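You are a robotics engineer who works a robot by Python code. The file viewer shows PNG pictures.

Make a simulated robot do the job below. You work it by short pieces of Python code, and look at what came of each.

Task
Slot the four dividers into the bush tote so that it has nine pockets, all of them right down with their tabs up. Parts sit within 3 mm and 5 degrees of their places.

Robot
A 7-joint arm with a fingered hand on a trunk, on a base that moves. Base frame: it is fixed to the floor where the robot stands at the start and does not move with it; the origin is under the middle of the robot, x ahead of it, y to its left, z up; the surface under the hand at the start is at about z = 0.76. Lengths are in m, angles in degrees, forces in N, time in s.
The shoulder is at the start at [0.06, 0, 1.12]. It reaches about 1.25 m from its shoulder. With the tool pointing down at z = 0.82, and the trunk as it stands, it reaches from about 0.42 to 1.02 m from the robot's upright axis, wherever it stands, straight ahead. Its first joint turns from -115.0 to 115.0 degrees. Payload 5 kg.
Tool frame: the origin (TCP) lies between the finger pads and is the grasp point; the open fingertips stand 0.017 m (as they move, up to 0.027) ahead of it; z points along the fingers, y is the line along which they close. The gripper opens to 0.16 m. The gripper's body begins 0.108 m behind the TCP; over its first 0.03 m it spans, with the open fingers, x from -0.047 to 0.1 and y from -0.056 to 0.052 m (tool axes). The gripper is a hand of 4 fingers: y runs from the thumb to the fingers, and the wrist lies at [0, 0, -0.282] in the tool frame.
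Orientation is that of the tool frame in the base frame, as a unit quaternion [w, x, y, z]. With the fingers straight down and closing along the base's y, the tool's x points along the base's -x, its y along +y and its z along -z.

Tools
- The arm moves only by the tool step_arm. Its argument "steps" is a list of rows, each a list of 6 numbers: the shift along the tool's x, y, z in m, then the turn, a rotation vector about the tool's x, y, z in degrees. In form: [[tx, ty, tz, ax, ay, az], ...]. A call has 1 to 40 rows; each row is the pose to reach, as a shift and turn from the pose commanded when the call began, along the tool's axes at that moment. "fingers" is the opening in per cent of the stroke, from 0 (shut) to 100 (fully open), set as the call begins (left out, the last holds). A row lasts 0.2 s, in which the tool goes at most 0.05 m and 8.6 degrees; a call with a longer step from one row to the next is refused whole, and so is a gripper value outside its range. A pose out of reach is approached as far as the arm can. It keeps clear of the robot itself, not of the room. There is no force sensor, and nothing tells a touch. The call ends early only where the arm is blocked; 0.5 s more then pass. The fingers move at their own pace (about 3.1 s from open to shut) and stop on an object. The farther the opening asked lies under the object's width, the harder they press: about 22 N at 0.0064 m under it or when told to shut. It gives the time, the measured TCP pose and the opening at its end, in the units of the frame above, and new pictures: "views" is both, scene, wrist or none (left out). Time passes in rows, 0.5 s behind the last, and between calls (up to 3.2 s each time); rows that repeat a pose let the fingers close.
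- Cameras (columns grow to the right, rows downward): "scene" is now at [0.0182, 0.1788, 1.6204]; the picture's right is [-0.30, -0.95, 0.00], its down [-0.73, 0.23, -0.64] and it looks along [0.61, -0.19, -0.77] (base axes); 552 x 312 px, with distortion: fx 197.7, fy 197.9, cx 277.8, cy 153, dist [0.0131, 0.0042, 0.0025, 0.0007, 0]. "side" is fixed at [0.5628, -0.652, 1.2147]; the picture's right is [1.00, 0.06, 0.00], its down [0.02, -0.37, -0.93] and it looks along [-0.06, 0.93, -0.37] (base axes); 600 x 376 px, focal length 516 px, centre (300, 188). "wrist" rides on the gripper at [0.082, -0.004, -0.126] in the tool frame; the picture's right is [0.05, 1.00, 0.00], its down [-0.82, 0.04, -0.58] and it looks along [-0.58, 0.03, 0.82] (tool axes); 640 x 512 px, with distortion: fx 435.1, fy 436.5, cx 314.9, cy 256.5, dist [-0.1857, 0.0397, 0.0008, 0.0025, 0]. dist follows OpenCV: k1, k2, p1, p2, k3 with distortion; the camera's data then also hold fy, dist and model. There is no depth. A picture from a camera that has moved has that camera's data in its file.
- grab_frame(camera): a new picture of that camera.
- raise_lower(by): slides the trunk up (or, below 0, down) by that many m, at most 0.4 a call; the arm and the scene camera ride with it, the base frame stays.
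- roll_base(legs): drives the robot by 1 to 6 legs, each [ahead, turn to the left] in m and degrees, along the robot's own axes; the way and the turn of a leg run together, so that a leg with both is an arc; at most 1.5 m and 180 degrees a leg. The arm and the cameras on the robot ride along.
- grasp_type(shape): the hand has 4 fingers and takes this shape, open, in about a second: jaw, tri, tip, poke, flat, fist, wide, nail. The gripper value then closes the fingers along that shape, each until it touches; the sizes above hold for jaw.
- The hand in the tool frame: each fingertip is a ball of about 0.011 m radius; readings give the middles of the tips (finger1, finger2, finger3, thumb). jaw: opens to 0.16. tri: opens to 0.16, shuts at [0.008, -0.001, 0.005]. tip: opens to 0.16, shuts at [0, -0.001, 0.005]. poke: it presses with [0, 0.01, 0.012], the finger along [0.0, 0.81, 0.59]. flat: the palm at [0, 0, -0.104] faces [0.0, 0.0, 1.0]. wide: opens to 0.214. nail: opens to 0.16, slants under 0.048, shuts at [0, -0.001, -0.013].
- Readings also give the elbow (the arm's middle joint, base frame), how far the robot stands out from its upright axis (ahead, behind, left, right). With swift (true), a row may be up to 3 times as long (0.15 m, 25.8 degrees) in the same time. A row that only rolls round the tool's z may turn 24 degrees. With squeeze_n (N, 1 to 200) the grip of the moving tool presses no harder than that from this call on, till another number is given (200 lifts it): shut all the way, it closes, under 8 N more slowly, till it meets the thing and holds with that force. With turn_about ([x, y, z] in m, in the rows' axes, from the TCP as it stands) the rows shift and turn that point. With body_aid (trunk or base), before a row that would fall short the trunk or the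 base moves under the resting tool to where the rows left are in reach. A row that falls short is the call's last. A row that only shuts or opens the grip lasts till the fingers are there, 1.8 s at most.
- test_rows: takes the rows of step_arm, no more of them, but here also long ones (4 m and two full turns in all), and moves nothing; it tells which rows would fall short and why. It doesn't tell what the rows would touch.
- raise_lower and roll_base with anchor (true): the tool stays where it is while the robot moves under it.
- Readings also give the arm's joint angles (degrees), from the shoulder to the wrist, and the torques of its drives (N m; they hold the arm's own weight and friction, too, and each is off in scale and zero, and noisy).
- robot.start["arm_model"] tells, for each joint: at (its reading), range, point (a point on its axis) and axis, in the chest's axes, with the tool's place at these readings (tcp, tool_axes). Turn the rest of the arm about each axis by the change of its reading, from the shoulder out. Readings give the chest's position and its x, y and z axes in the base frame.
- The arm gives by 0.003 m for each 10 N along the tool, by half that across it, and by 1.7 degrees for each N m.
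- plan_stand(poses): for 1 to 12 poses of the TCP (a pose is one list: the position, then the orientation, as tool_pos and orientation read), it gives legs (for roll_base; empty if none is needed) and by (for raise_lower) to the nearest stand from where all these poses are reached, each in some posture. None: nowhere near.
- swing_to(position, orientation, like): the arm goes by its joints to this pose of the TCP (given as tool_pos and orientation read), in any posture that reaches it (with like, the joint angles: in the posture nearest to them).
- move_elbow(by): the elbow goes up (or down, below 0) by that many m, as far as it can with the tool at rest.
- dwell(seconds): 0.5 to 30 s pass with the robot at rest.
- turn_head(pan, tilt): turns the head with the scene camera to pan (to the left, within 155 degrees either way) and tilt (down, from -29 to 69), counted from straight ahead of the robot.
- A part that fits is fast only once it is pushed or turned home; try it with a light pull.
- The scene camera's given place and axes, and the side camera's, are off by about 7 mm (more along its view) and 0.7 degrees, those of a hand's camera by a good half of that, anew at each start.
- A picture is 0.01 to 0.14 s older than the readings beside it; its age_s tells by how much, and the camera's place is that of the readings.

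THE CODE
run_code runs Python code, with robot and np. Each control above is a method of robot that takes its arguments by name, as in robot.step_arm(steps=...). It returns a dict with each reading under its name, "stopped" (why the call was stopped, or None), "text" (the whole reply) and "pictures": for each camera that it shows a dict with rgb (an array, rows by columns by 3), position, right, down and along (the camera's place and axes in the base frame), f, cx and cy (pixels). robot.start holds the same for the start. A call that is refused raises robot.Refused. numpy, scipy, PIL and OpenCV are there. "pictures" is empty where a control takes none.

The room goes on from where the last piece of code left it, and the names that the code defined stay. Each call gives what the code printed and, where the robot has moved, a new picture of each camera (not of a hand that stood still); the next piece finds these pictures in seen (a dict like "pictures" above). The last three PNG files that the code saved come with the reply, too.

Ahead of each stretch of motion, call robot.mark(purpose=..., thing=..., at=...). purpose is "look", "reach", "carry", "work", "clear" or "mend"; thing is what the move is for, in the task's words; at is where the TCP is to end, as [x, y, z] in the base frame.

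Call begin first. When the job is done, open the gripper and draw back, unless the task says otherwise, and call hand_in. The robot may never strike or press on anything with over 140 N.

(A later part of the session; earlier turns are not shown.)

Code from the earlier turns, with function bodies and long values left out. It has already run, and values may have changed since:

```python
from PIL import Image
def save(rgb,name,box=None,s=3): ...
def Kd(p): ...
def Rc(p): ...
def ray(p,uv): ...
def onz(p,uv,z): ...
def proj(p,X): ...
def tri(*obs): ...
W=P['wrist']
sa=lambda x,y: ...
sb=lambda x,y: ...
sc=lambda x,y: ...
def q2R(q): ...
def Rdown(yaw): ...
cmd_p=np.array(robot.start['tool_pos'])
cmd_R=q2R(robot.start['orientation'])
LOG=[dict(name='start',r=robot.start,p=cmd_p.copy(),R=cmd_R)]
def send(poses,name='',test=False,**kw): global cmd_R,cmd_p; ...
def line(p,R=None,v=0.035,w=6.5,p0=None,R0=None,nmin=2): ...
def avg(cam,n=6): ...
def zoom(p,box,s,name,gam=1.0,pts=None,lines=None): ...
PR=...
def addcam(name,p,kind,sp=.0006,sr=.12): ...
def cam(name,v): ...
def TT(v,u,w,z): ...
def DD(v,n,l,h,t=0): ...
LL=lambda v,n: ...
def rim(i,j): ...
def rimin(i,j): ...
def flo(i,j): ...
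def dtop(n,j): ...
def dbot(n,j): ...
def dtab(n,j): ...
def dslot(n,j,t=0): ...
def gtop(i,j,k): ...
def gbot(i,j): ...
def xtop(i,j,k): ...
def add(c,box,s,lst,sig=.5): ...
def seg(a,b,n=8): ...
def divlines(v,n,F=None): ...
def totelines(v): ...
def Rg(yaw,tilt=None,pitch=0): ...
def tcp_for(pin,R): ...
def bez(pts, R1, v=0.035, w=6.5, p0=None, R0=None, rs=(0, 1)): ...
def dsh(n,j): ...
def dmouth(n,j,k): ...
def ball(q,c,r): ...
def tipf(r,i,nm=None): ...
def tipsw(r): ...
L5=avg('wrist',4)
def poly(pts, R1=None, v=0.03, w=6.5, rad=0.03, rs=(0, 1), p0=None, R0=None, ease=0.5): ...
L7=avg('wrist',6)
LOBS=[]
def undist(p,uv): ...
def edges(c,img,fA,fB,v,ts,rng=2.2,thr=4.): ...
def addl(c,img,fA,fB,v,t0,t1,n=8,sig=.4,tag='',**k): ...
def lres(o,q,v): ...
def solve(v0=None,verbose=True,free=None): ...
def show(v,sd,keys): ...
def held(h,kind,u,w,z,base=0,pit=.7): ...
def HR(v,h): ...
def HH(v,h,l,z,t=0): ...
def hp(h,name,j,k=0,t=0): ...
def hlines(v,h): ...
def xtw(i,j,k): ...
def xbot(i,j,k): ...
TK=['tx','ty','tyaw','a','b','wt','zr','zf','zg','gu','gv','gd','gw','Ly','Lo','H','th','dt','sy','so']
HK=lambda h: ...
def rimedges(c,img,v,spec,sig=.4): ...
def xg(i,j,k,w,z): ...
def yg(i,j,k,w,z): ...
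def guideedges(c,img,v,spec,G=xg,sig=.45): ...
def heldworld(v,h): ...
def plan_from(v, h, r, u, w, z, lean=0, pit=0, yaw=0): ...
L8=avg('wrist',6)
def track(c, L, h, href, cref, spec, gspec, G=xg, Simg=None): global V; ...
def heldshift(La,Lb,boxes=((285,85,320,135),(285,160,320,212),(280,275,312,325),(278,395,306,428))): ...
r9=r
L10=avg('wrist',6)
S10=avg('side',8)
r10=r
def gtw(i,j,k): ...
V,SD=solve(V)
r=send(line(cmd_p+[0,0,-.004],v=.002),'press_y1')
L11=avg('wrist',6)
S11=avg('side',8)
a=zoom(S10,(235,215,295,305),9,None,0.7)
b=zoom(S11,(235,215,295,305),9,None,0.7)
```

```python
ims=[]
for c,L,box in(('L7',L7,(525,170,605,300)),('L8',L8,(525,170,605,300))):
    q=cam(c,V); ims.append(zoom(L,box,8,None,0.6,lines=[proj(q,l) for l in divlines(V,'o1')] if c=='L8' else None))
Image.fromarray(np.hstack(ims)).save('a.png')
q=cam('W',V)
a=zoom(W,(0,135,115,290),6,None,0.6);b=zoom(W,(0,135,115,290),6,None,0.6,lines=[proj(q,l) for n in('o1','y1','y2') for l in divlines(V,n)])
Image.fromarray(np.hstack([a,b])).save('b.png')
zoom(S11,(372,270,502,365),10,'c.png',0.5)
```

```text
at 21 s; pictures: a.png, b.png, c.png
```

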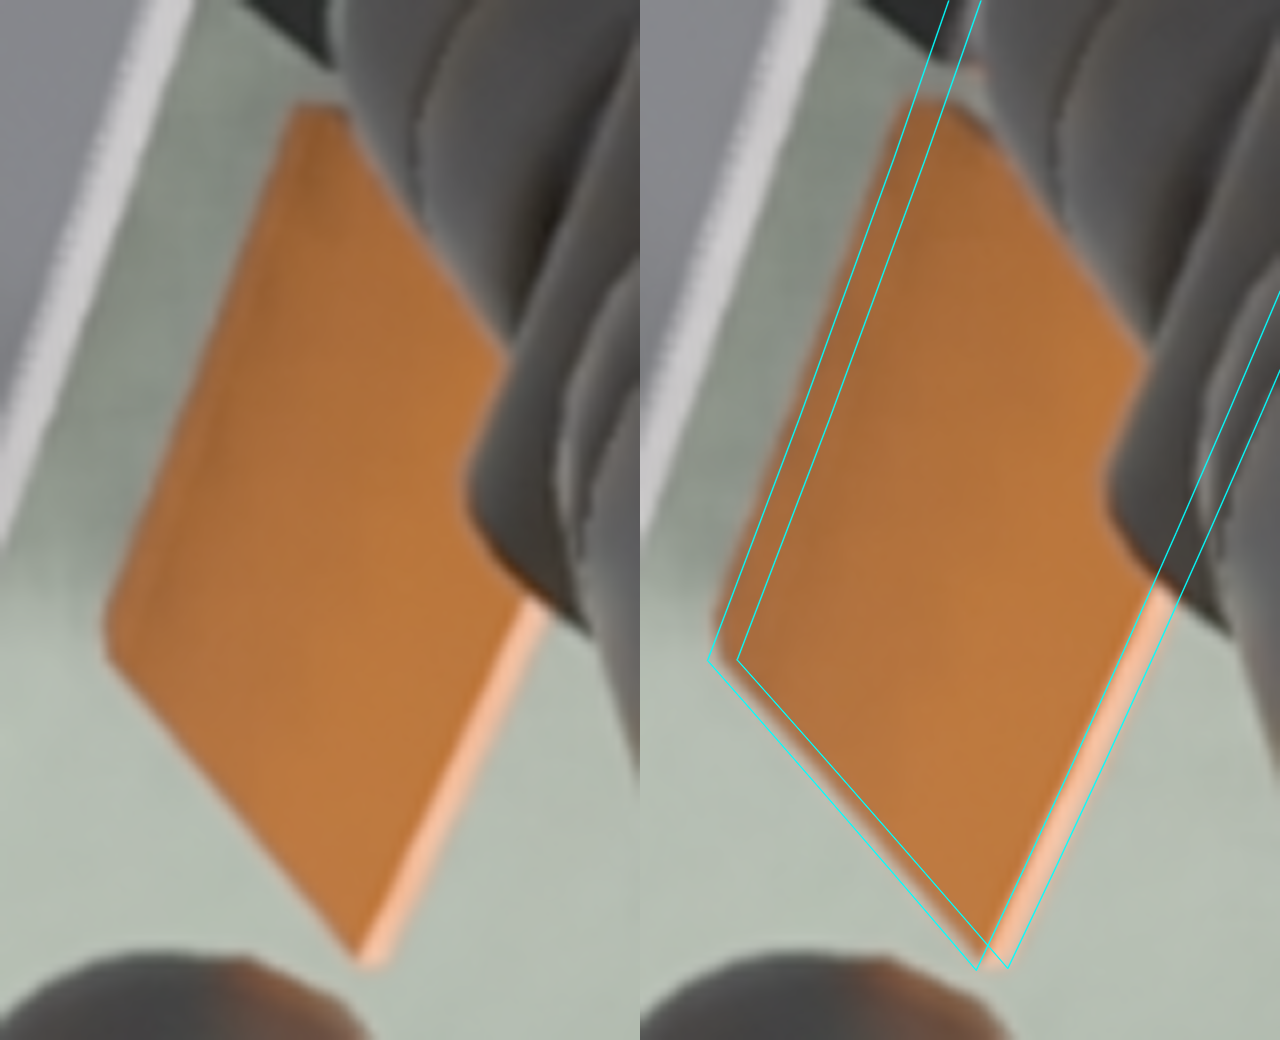

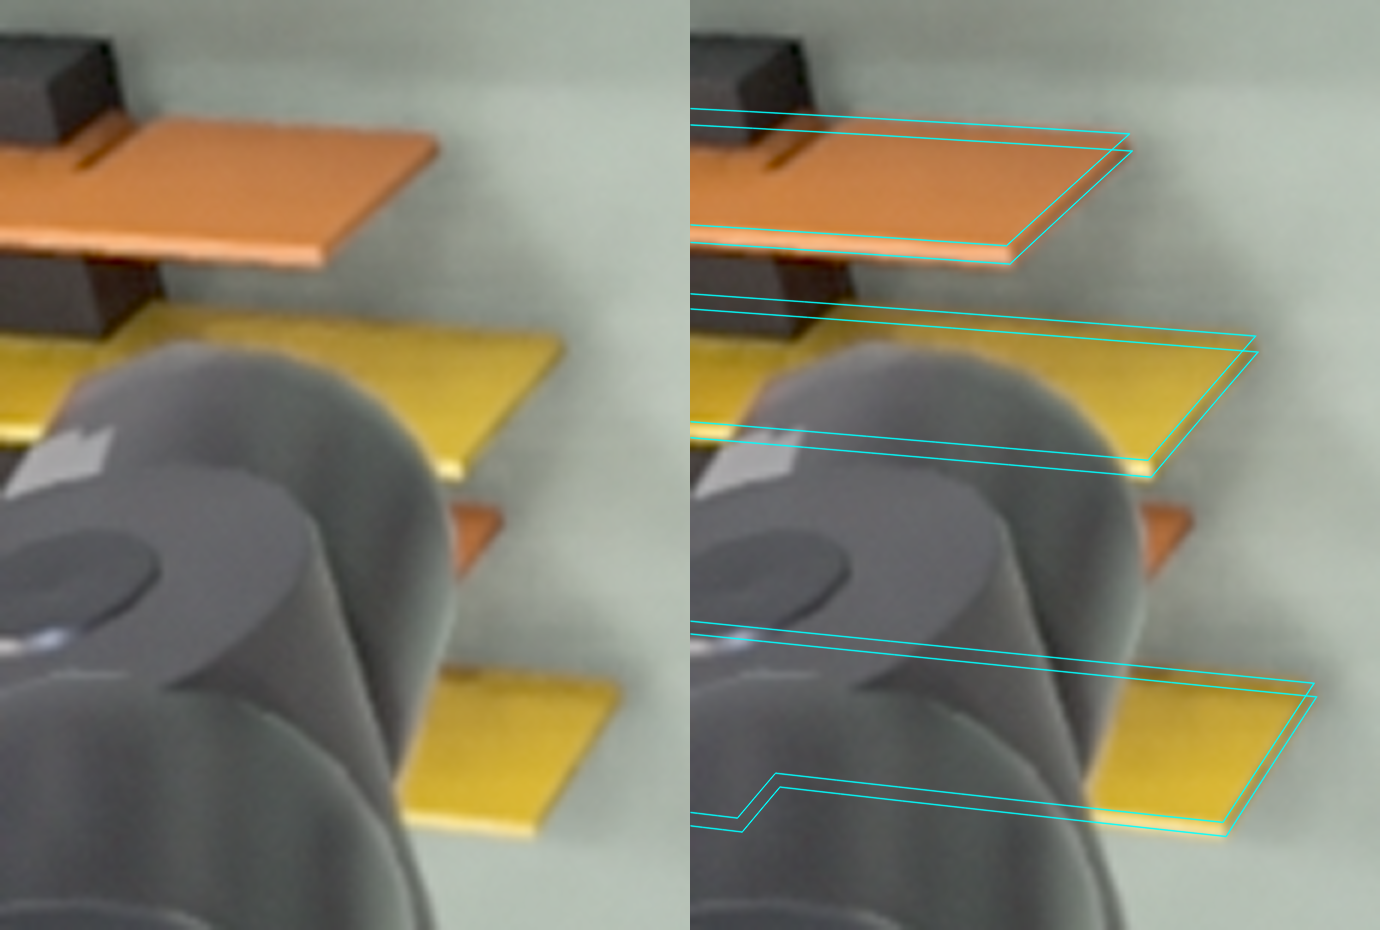

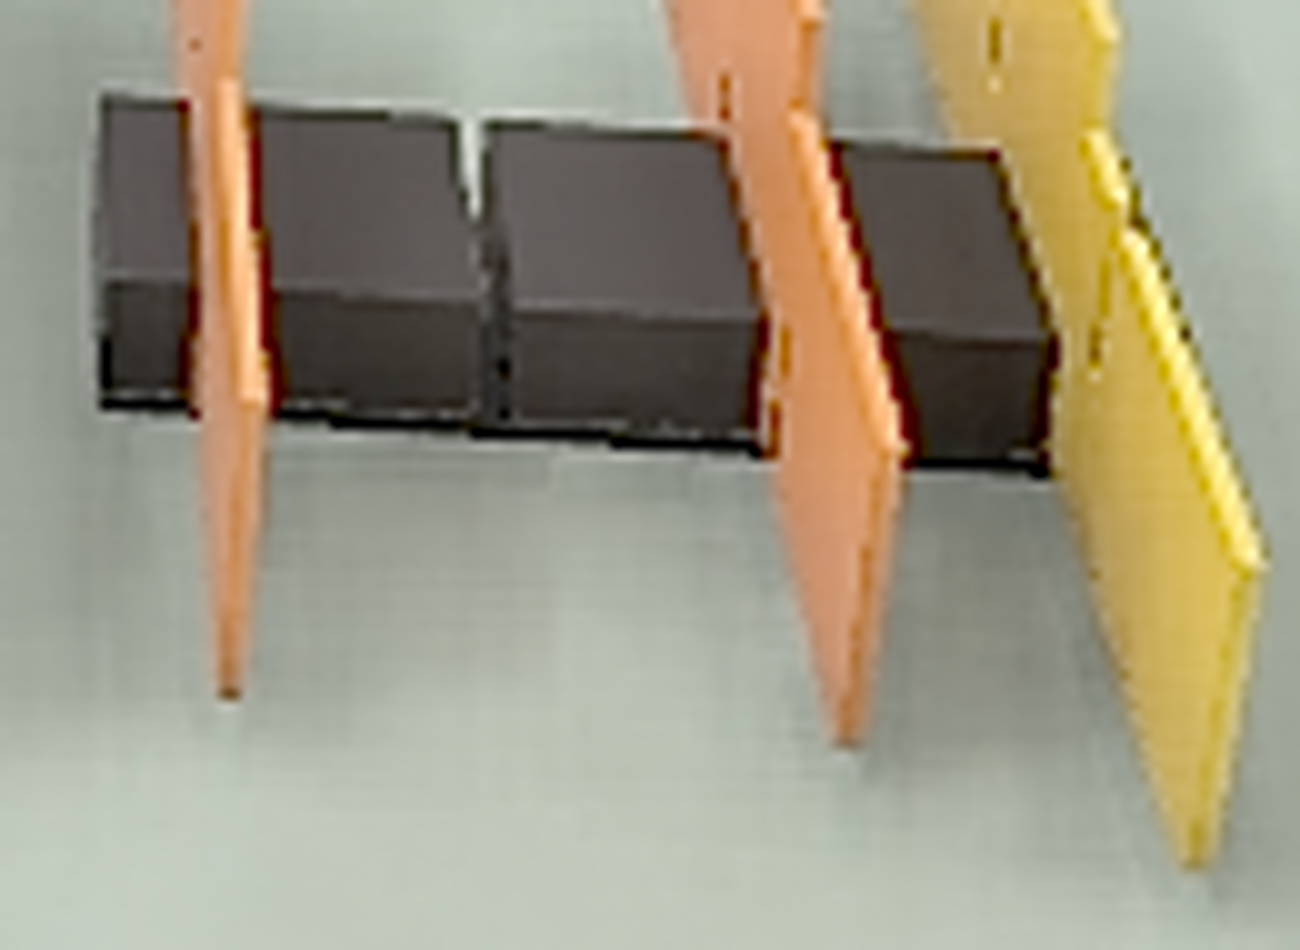

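```python
robot.mark(purpose='clear',thing='first yellow divider',at=[float(x) for x in cmd_p+[0,0,.005]])
r=send([(cmd_p+[0,0,.003],cmd_R),(cmd_p+[0,0,.005],cmd_R)],'open_y1',fingers=9); print(r['fingertips'])
G0=np.array([0.7011,-0.0011,0.8305])-DD(V,'y1',0,V['H']+V['th']); print(G0)
gp=DD(V,'y2',0,V['H']+V['th'])+G0; print(gp)
RG=Rg(90+np.mean([V[n+'yaw'] for n in('o1','y1','o2','y2')]))
path=poly([[cmd_p[0],cmd_p[1],.882],[gp[0],gp[1],.882],gp],RG,v=.034,rad=.03,ease=.9,rs=(.15,.8))
print(np.array([p for p,R in path]))
if r['width']>.008:
    robot.mark(purpose='reach',thing='second yellow divider',at=[float(x) for x in gp])
    r=send(path,'at_y2'); print(r['fingertips']); print(tipsw(r))
    L12=avg('wrist',4); S12=avg('side',6); r12=r
    zoom(L12,(170,60,510,420),3,'a.png',0.7)
    zoom(S12,(180,190,540,370),4,'b.png',0.8)
```

```text
open_y1 rows 2 stopped None t 22.3 cmd [0.4633 0.0154 0.8275] pos [0.4631, 0.0166, 0.8278] d(mm) [-0.2  1.2  0.3] rot err [0.13 0.22 0.2 ] w 0.0044
[[0.0296, 0.094, 0.0039], [0.0, 0.0108, 0.0064], [-0.0306, 0.097, 0.0049], [-0.0001, -0.0127, 0.0035]]
[ 0.0006 -0.0014 -0.0014]
[ 0.7807 -0.0063  0.8305]
[[ 0.4633  0.0154  0.8329]
 [ 0.4633  0.0154  0.8443]
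 [ 0.464   0.0154  0.8609]
 [ 0.4752  0.0146  0.8779]
 [ 0.4993  0.0129  0.882 ]
 [ 0.527   0.011   0.882 ]
 [ 0.5569  0.009   0.882 ]
 [ 0.5883  0.0069  0.882 ]
 [ 0.6205  0.0047  0.882 ]
 [ 0.6526  0.0025  0.882 ]
 [ 0.684   0.0003  0.882 ]
 [ 0.714  -0.0017  0.882 ]
 [ 0.7417 -0.0036  0.882 ]
 [ 0.7661 -0.0053  0.8793]
 [ 0.7792 -0.0062  0.8638]
 [ 0.7807 -0.0063  0.8474]
 [ 0.7807 -0.0063  0.836 ]
 [ 0.7807 -0.0063  0.8305]]
at 22 s; pictures: scene, wrist, side
```

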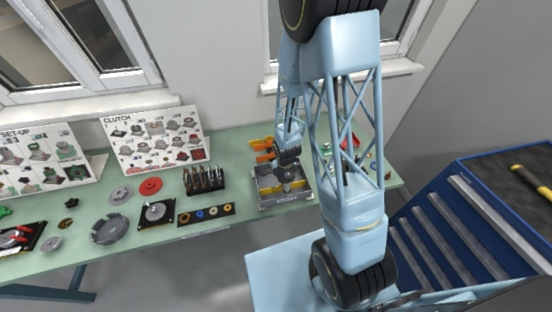

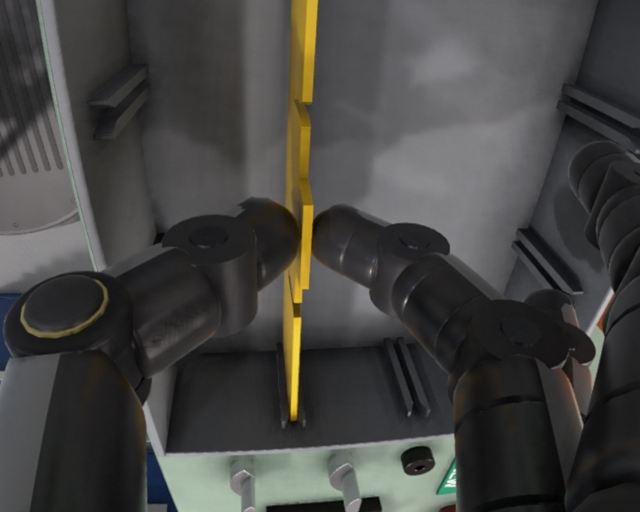

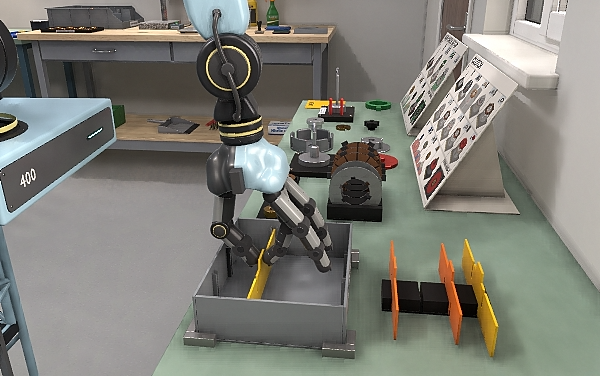

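```python
robot.mark(purpose='reach',thing='second yellow divider',at=[float(x) for x in gp])
r=send(path,'at_y2',fingers=9); print(r['fingertips']); print(tipsw(r))
L12=avg('wrist',4); S12=avg('side',6); r12=r
zoom(L12,(170,60,510,420),3,'a.png',0.7)
zoom(S12,(180,190,540,370),4,'b.png',0.8)
```

```text
at_y2 rows 18 stopped None t 26.5 cmd [ 0.7807 -0.0063  0.8305] pos [0.7802, -0.0061, 0.8308] d(mm) [-0.5  0.2  0.3] rot err [-0.17 -0.04 -0.  ] w 0.0135
[[0.0301, 0.1241, -0.0138], [-0.0006, 0.0179, 0.0076], [-0.0298, 0.1255, -0.0143], [0.0003, -0.0201, 0.0044]]
[[ 0.9046  0.0157  0.8543]
 [ 0.7986 -0.008   0.8246]
 [ 0.9019 -0.0442  0.8551]
 [ 0.7606 -0.0045  0.8248]]
at 26 s; pictures: scene, wrist, side, a.png, b.png
```

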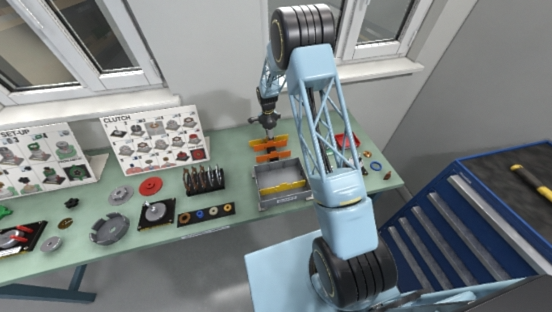

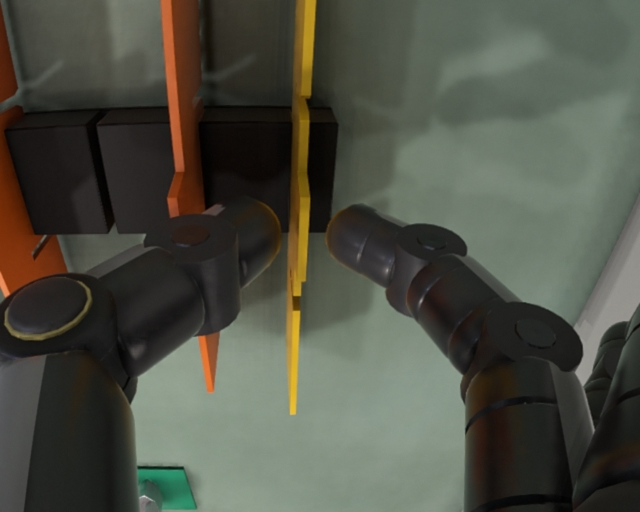

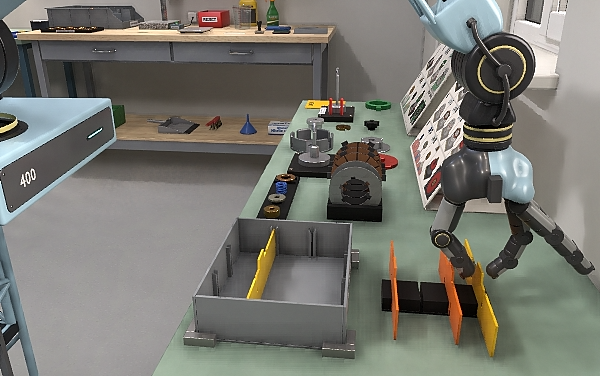

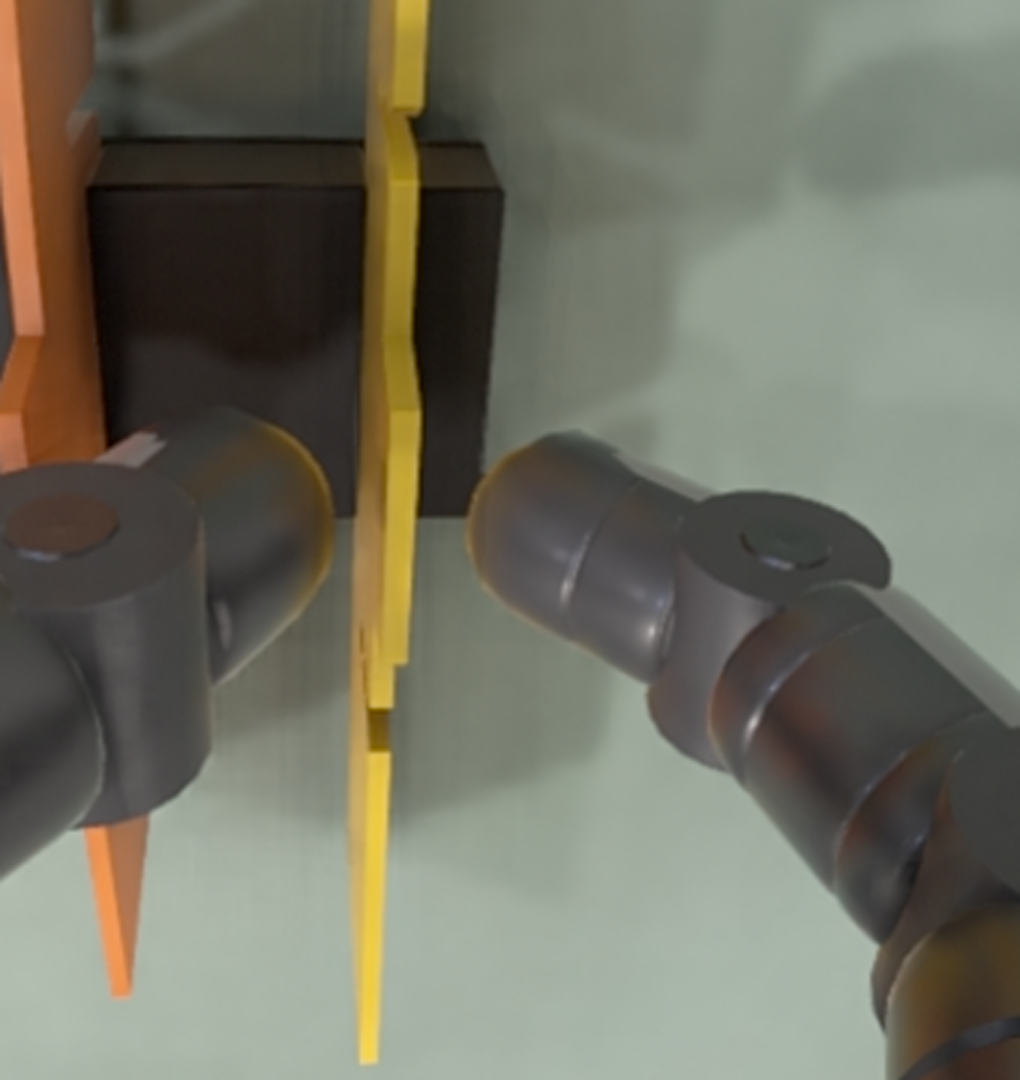

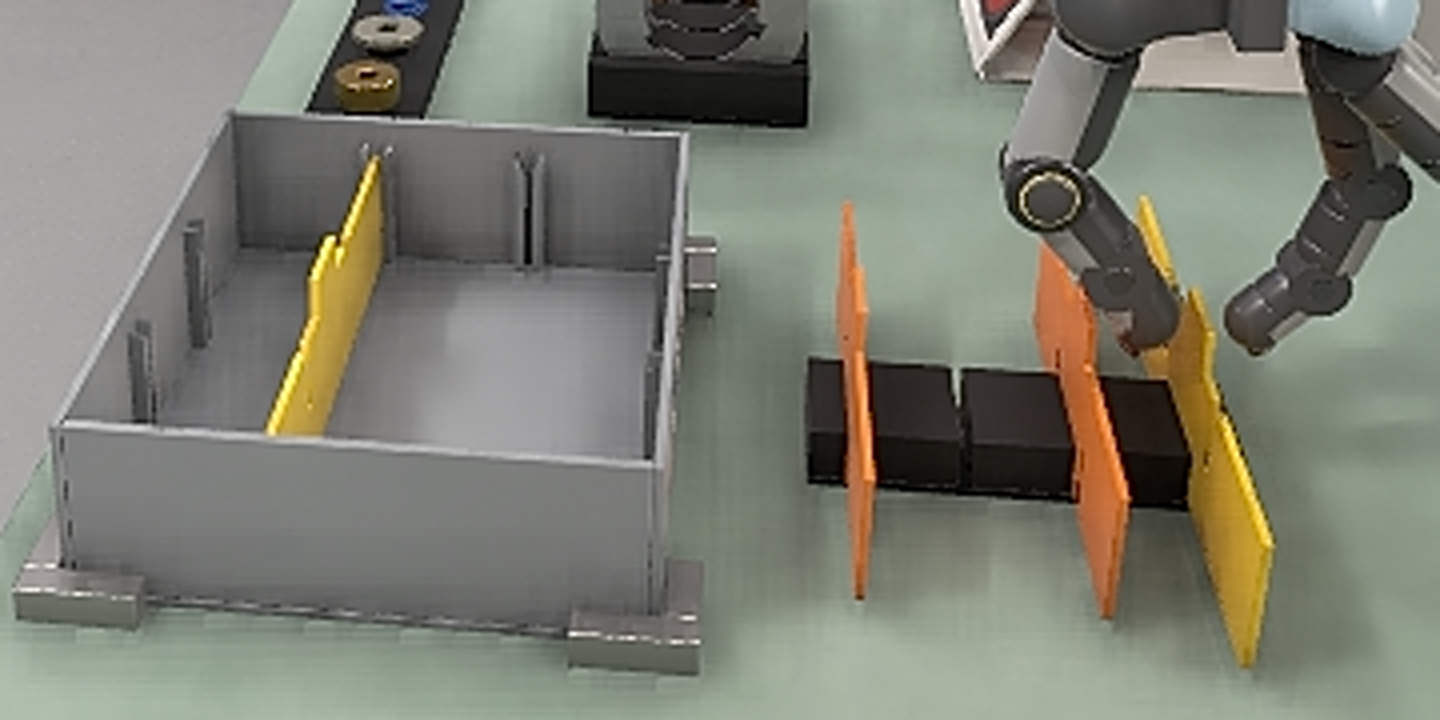

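```python
r=send([(cmd_p,cmd_R)],'grip_y2',fingers=0); print(r['fingertips'])
L13=avg('wrist',3); print('vs first grip',np.round(np.array(heldshift(L5,L13)),2).tolist())
ok=r['width']<.003
R8=LOG[[l['name'] for l in LOG].index('low_y1')]['R']
hov=np.array([0.4635,0.0155,0.8985])+TT(V,2*V['gu'],0,0)-TT(V,0,0,0)+[0,-.0005,0]
path=poly([cmd_p+[0,0,.092],[hov[0],hov[1],cmd_p[2]+.092],hov],R8,v=.028,rad=[.022,.03],ease=.85,rs=(.25,.9))
print(np.array([p for p,R in path]))
if ok:
    robot.mark(purpose='carry',thing='second yellow divider',at=[float(hov[0]),float(hov[1]),0.828])
    r=send(path,'hov_y2'); print(r['fingertips'])
    L14=avg('wrist',6); S14=avg('side',8); r14=r
    print(np.round(np.array(heldshift(L7,L14)),2).tolist())
    addcam('L14',L14,'w');V.update({k:PR[k][0] for k in PR if k not in V})
    zoom(L14,(0,0,640,512),2,'a.png',0.7,lines=[proj(cam('L14',V),l) for l in totelines(V)])
    zoom(S14,(180,160,410,360),5,'b.png',0.8)
```

```text
grip_y2 rows 1 stopped None t 27.6 cmd [ 0.7807 -0.0063  0.8305] pos [0.7801, -0.006, 0.8309] d(mm) [-0.6  0.3  0.4] rot err [-0.09 -0.12 -0.  ] w 0.0
[[0.0297, 0.1207, -0.0116], [0.0001, 0.0084, 0.0064], [-0.0302, 0.1193, -0.011], [0.0004, -0.0116, 0.0043]]
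vs first grip [[0.2, -1.28], [0.17, -0.49], [0.26, -2.22], [0.41, -0.3]]
[[ 0.7807 -0.0063  0.8361]
 [ 0.7807 -0.0063  0.8466]
 [ 0.7807 -0.0063  0.8614]
 [ 0.7807 -0.0063  0.8799]
 [ 0.7807 -0.0063  0.9014]
 [ 0.7693 -0.0055  0.9208]
 [ 0.7437 -0.0038  0.9225]
 [ 0.7167 -0.002   0.9225]
 [ 0.6891 -0.0002  0.9225]
 [ 0.6615  0.0017  0.9225]
 [ 0.6344  0.0035  0.9225]
 [ 0.6087  0.0052  0.9225]
 [ 0.5847  0.0068  0.9225]
 [ 0.5632  0.0083  0.9225]
 [ 0.5449  0.0095  0.9211]
 [ 0.5324  0.0103  0.9137]
 [ 0.5286  0.0106  0.9041]
 [ 0.5284  0.0106  0.8985]]
hov_y2 rows 18 stopped None t 31.8 cmd [0.5284 0.0106 0.8985] pos [0.5283, 0.0113, 0.8989] d(mm) [-0.1  0.7  0.4] rot err [-0.12 -0.02  0.27] w 0.0
[[0.0307, 0.095, 0.0037], [-0.0002, 0.0082, 0.0053], [-0.0301, 0.0953, 0.0046], [-0.0006, -0.0107, 0.0041]]
[[-0.88, -3.02], [-0.16, -1.01], [-0.69, -0.95], [-0.05, 0.08]]
at 32 s; pictures: scene, wrist, side, a.png, b.png
```

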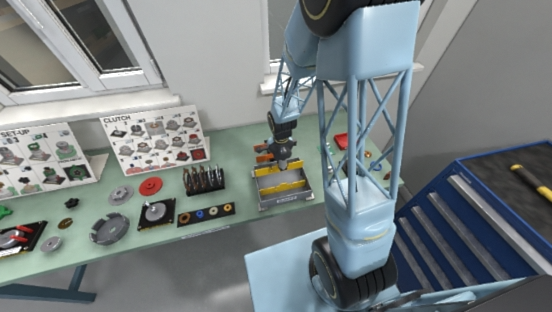

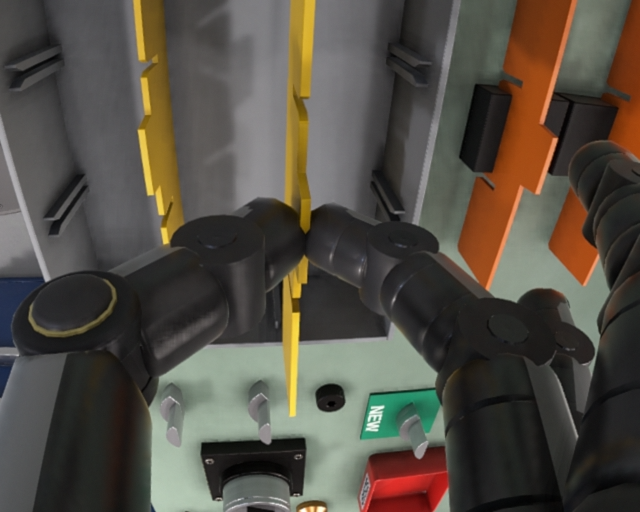

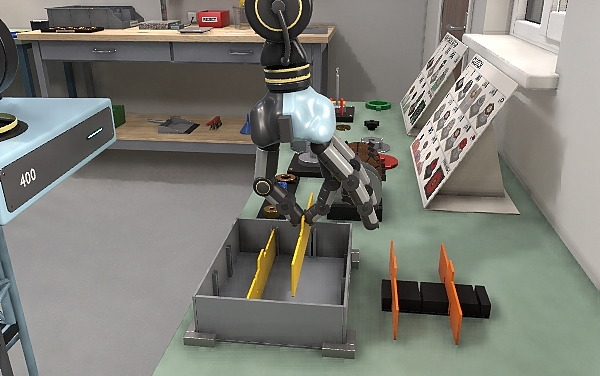

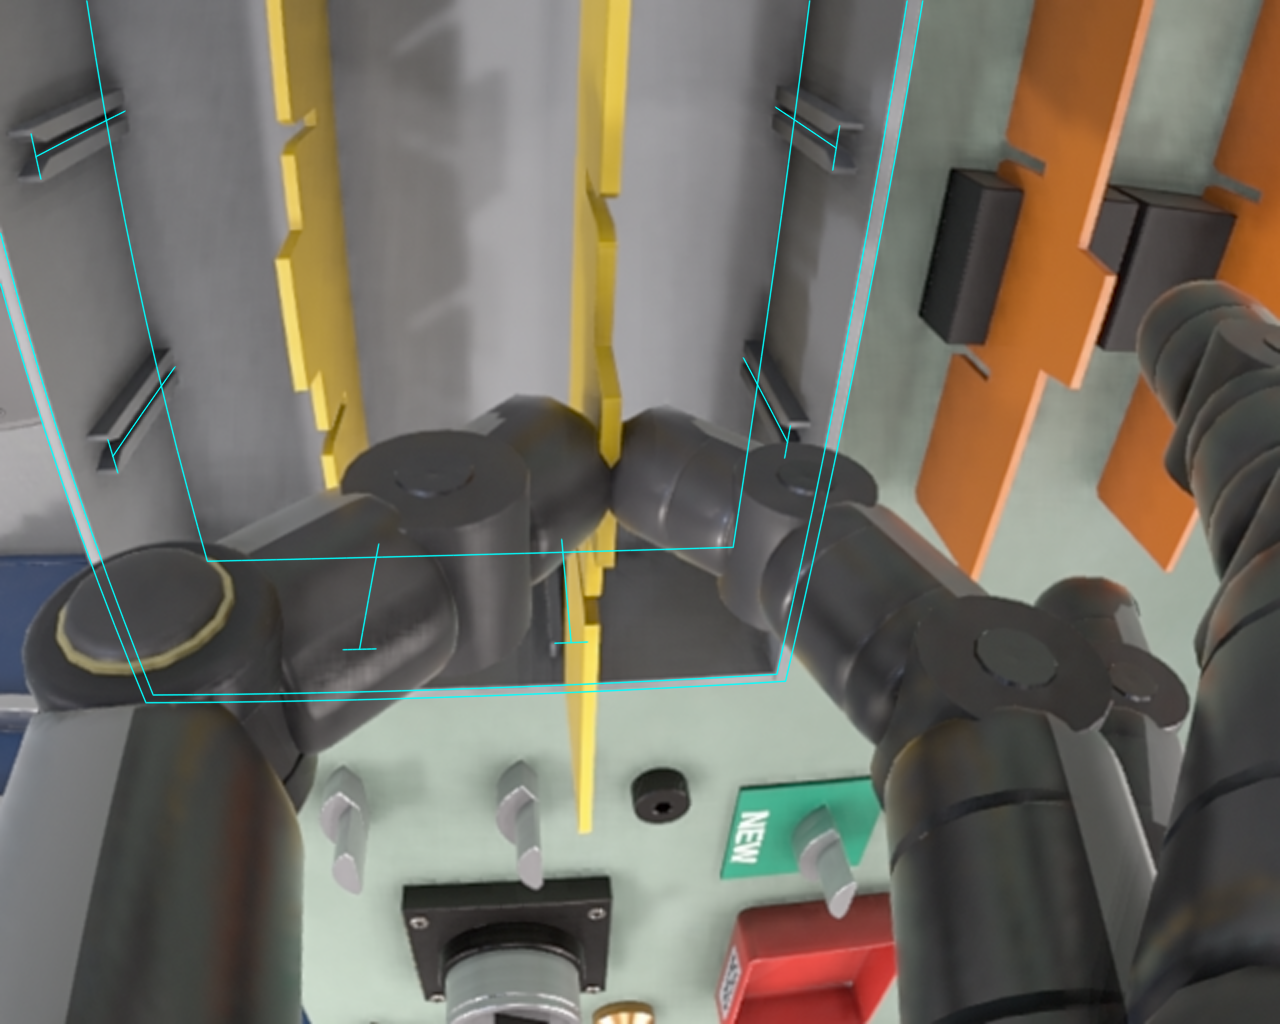

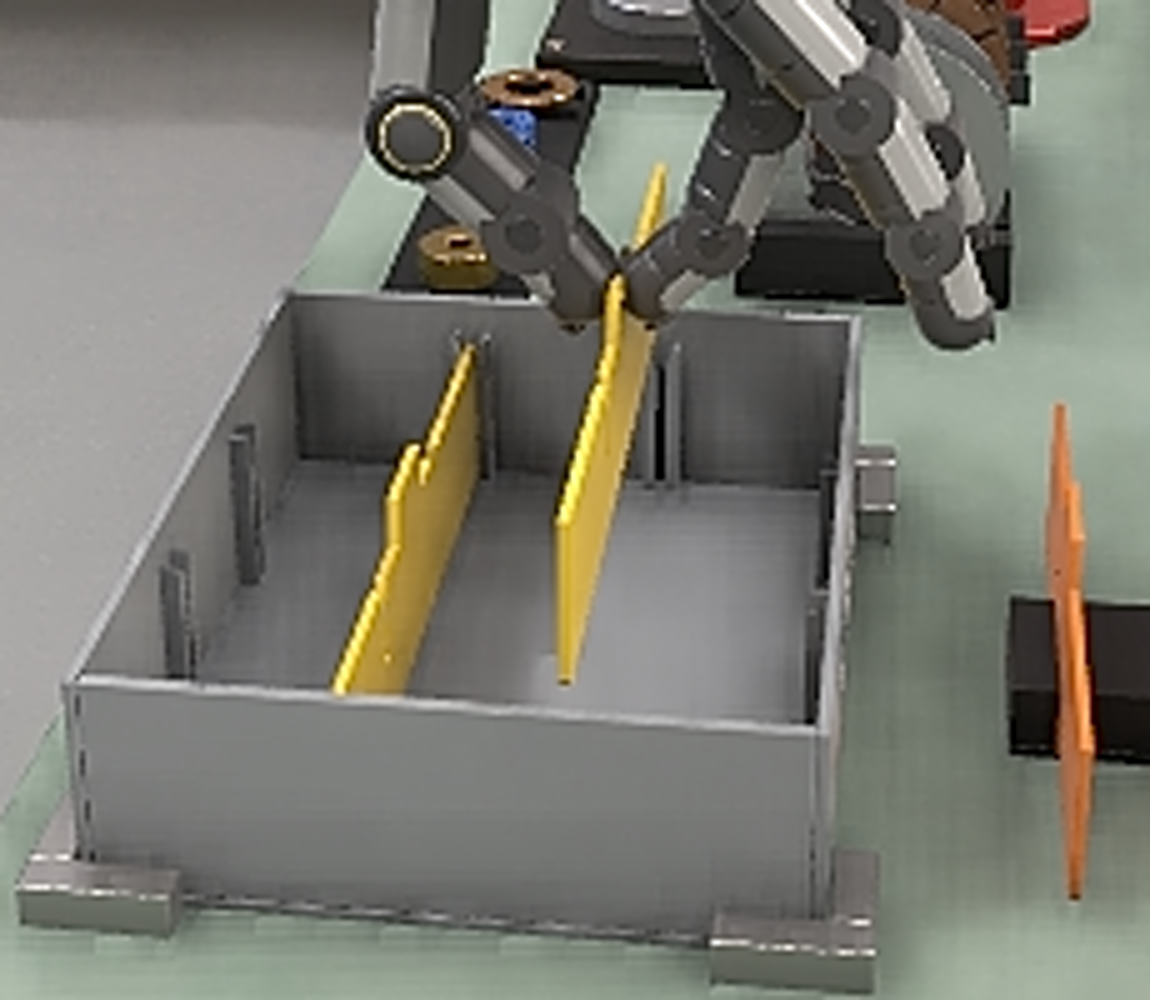

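```python
RS2=[((1,1),(1,-1),.27,.62,'oi'),((-1,1),(-1,-1),.48,.8,'oi'),((-1,-1),(1,-1),.48,.62,'oi'),((-1,-1),(1,-1),.74,.95,'oi')]
GS2=[(1,1,1,'gs'),(1,1,-1,'gs'),(1,1,1,'gw2'),(1,-1,1,'gw2'),(-1,1,1,'gw2'),(-1,1,1,'gs'),(-1,1,-1,'gs'),(-1,-1,1,'gw2'),(-1,-1,1,'gs')]
track('L14',L14,'h14','h7','L7',RS2,GS2)
a=zoom(L14,(270,70,330,220),7,None,0.6);b=zoom(L14,(270,275,330,425),7,None,0.6)
Image.fromarray(np.hstack([a,b])).save('a.png')
q=cam('L14',V);qs=cam('S',V)
zoom(L14,(0,0,640,430),2,'b.png',0.7,lines=[proj(q,l) for l in totelines(V)+hlines(V,'h14')+hlines(V,'h10')+divlines(V,'o1')+divlines(V,'o2')])
zoom(S14,(275,185,335,305),10,'c.png',0.8,lines=[proj(qs,l) for l in hlines(V,'h14')])
```

```text
o20:-0.21(8) i20:0.16(8) o-20:0.25(7) i-20:-0.24(7) o0-2:-0.00(7) i0-2:0.01(8) o0-2:0.07(5) i0-2:-0.11(8) g111s:-0.11(5) g11-1s:0.31(5) g111w:-0.15(4) g1-11w:0.05(5) g-111w:0.08(5) g-111s:-0.00(5) g-11-1s:-0.25(5) g-1-11w:0.32(5) g-1-11s:-0.07(5)
{'L14_p0': -0.01, 'L14_r0': 0.03, 'L14_p1': 0.03, 'L14_r1': -0.04, 'L14_p2': 0.53, 'L14_r2': 0.09}
h14u 31.99±0.00; h14v 0.11±0.00; h14z 839.57±0.00; h14yaw 0.03±0.00; h14pit 0.10±0.00; h14lean -0.17±0.00
at 32 s; pictures: a.png, b.png, c.png
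```

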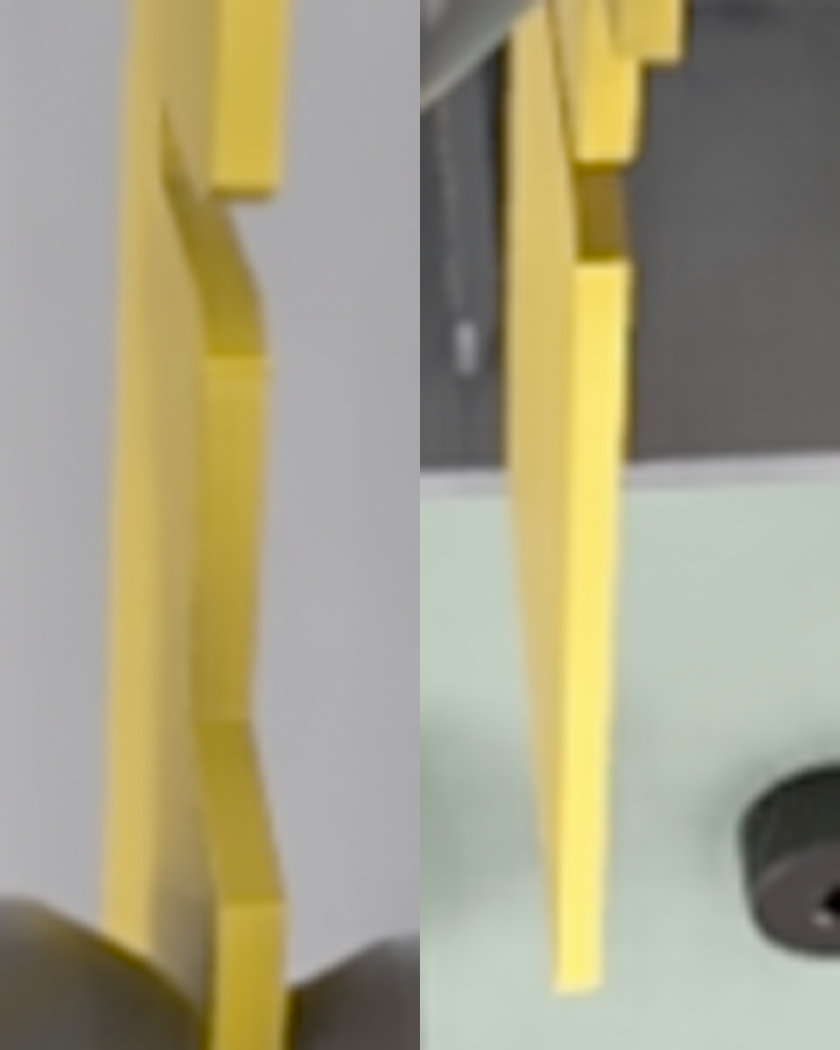

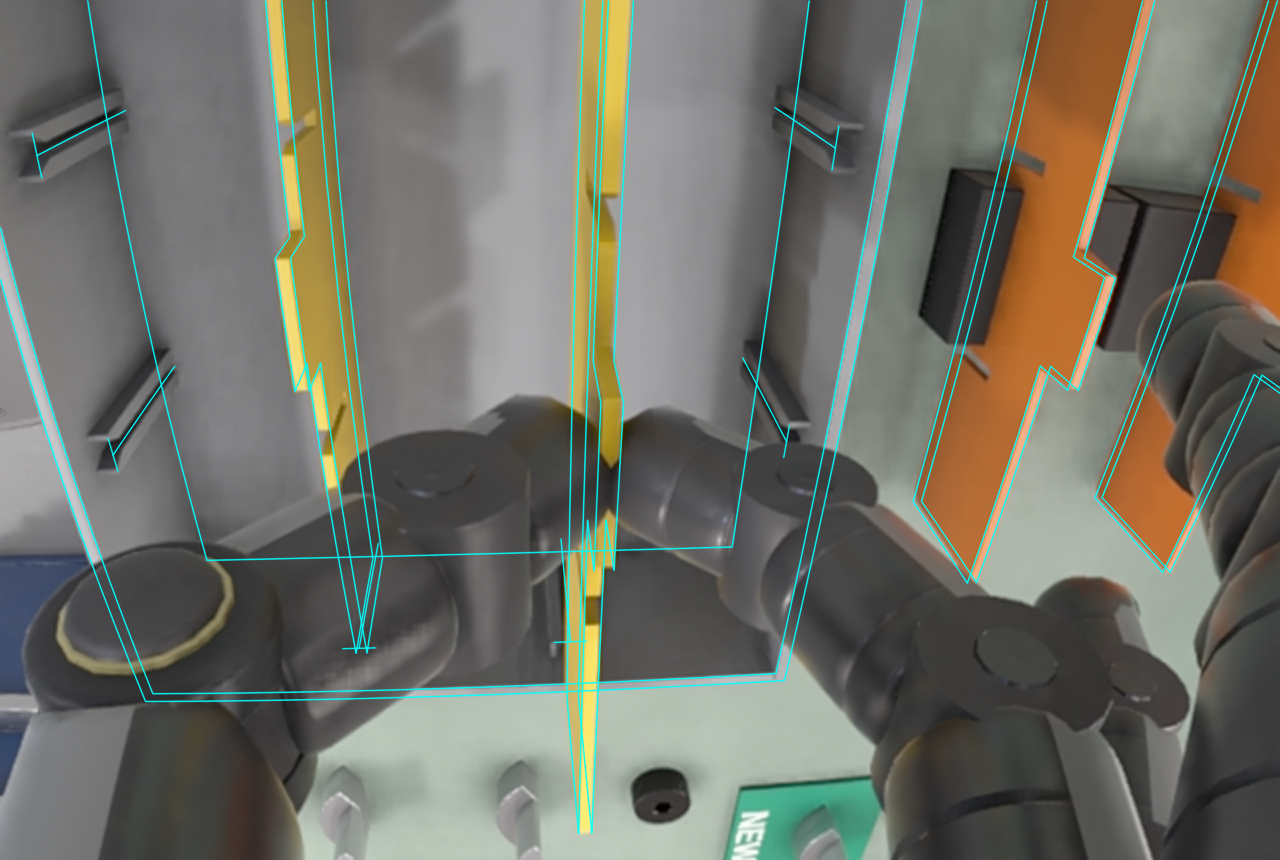

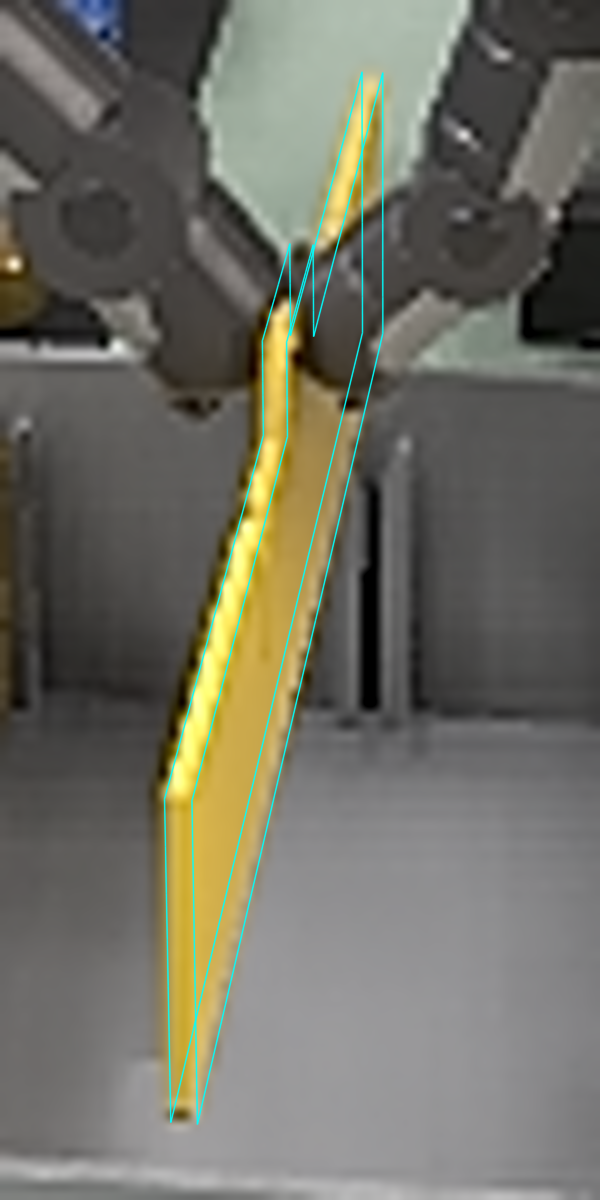

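```python
add('L14',(270,70),7,[(hp('h14','mouth',1,1),245,187),(hp('h14','mouth',1,-1),235,356),(hp('h14','sh',1),221,719),(hp('h14','tab',1),251,904)],.4)
add('L14',(270,275),7,[(hp('h14','tab',-1),651-420,62),(hp('h14','mouth',-1,1),605-420,162),(hp('h14','mouth',-1,-1),602-420,260),(hp('h14','top',-1),578-420,992)],.4)
add('S',(275,185),10,[(hp('h14','top',1),372,73),(hp('h14','top',-1),176,794),(hp('h14','bot',-1),180,1115)],.5)
addl('L14',L14,hp('h14','bot',1,t=-1),hp('h14','bot',-1,t=-1),V,.22,.42,tag='hb')
V,SD=solve(V,False,free=lambda n:n.startswith(('L14_','h14')));show(V,SD,HK('h14'))
pt,D=plan_from(V,'h14',r14,V['gu'],0,.8245)
print(pt-r14['tool_pos'],np.degrees(D.as_rotvec()))
```

```text
h14u 31.36±0.11; h14v 1.06±0.25; h14z 840.05±0.27; h14yaw 0.08±0.07; h14pit -0.01±0.14; h14lean 0.39±0.12
[ 0.0007 -0.0011 -0.0155] [-0.017  -0.39   -0.0849]
at 32 s; pictures: none, as the robot has not moved
```

```python
d=pt-r14['tool_pos']; 
pA=cmd_p+[d[0],d[1],-.004]; pB=pA.copy(); pB[2]=cmd_p[2]+(.7703-.003-V['h14z'])
Rn=D*cmd_R
path=[(cmd_p+[d[0]*.7,d[1]*.7,-.002],Rn),(pA+[0,0,-.001],Rn)]
z=pA[2]-.001
for dz in(.004,.005,.005,.006,.008,.010,.010,.009,.006): z-=dz; path.append((np.array([pA[0],pA[1],z]),Rn))
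path+= [(np.array([pA[0],pA[1],(z+pB[2])/2]),Rn),(pB,Rn)]
print(np.array([p for p,R in path]))
r=send(path,'down_y2'); print(r['fingertips'],r['joint torques'])
L15=avg('wrist',6); S15=avg('side',8); r15=r
print(np.round(np.array(heldshift(L14,L15)),2).tolist())
zoom(L15,(0,0,640,512),2,'a.png',0.6)
zoom(S15,(180,190,410,360),5,'b.png',0.8)
```

```text
[[0.5289 0.0098 0.8965]
 [0.5291 0.0095 0.8935]
 [0.5291 0.0095 0.8895]
 [0.5291 0.0095 0.8845]
 [0.5291 0.0095 0.8795]
 [0.5291 0.0095 0.8735]
 [0.5291 0.0095 0.8655]
 [0.5291 0.0095 0.8555]
 [0.5291 0.0095 0.8455]
 [0.5291 0.0095 0.8365]
 [0.5291 0.0095 0.8305]
 [0.5291 0.0095 0.8281]
 [0.5291 0.0095 0.8257]]
down_y2 rows 13 stopped None t 34.5 cmd [0.5291 0.0095 0.8257] pos [0.529, 0.01, 0.8293] d(mm) [-0.1  0.5  3.6] rot err [-0.27 -0.11  0.02] w 0.0
[[0.0307, 0.095, 0.0037], [-0.0002, 0.0082, 0.0053], [-0.0301, 0.0953, 0.0046], [-0.0006, -0.0107, 0.0041]] [-2.05, -22.18, 0.71, -9.11, 0.44, -0.27, -0.78]
[[-0.33, 0.82], [0.38, -0.01], [-0.12, 0.41], [0.55, 1.32]]
at 35 s; pictures: scene, wrist, side, a.png, b.png
```

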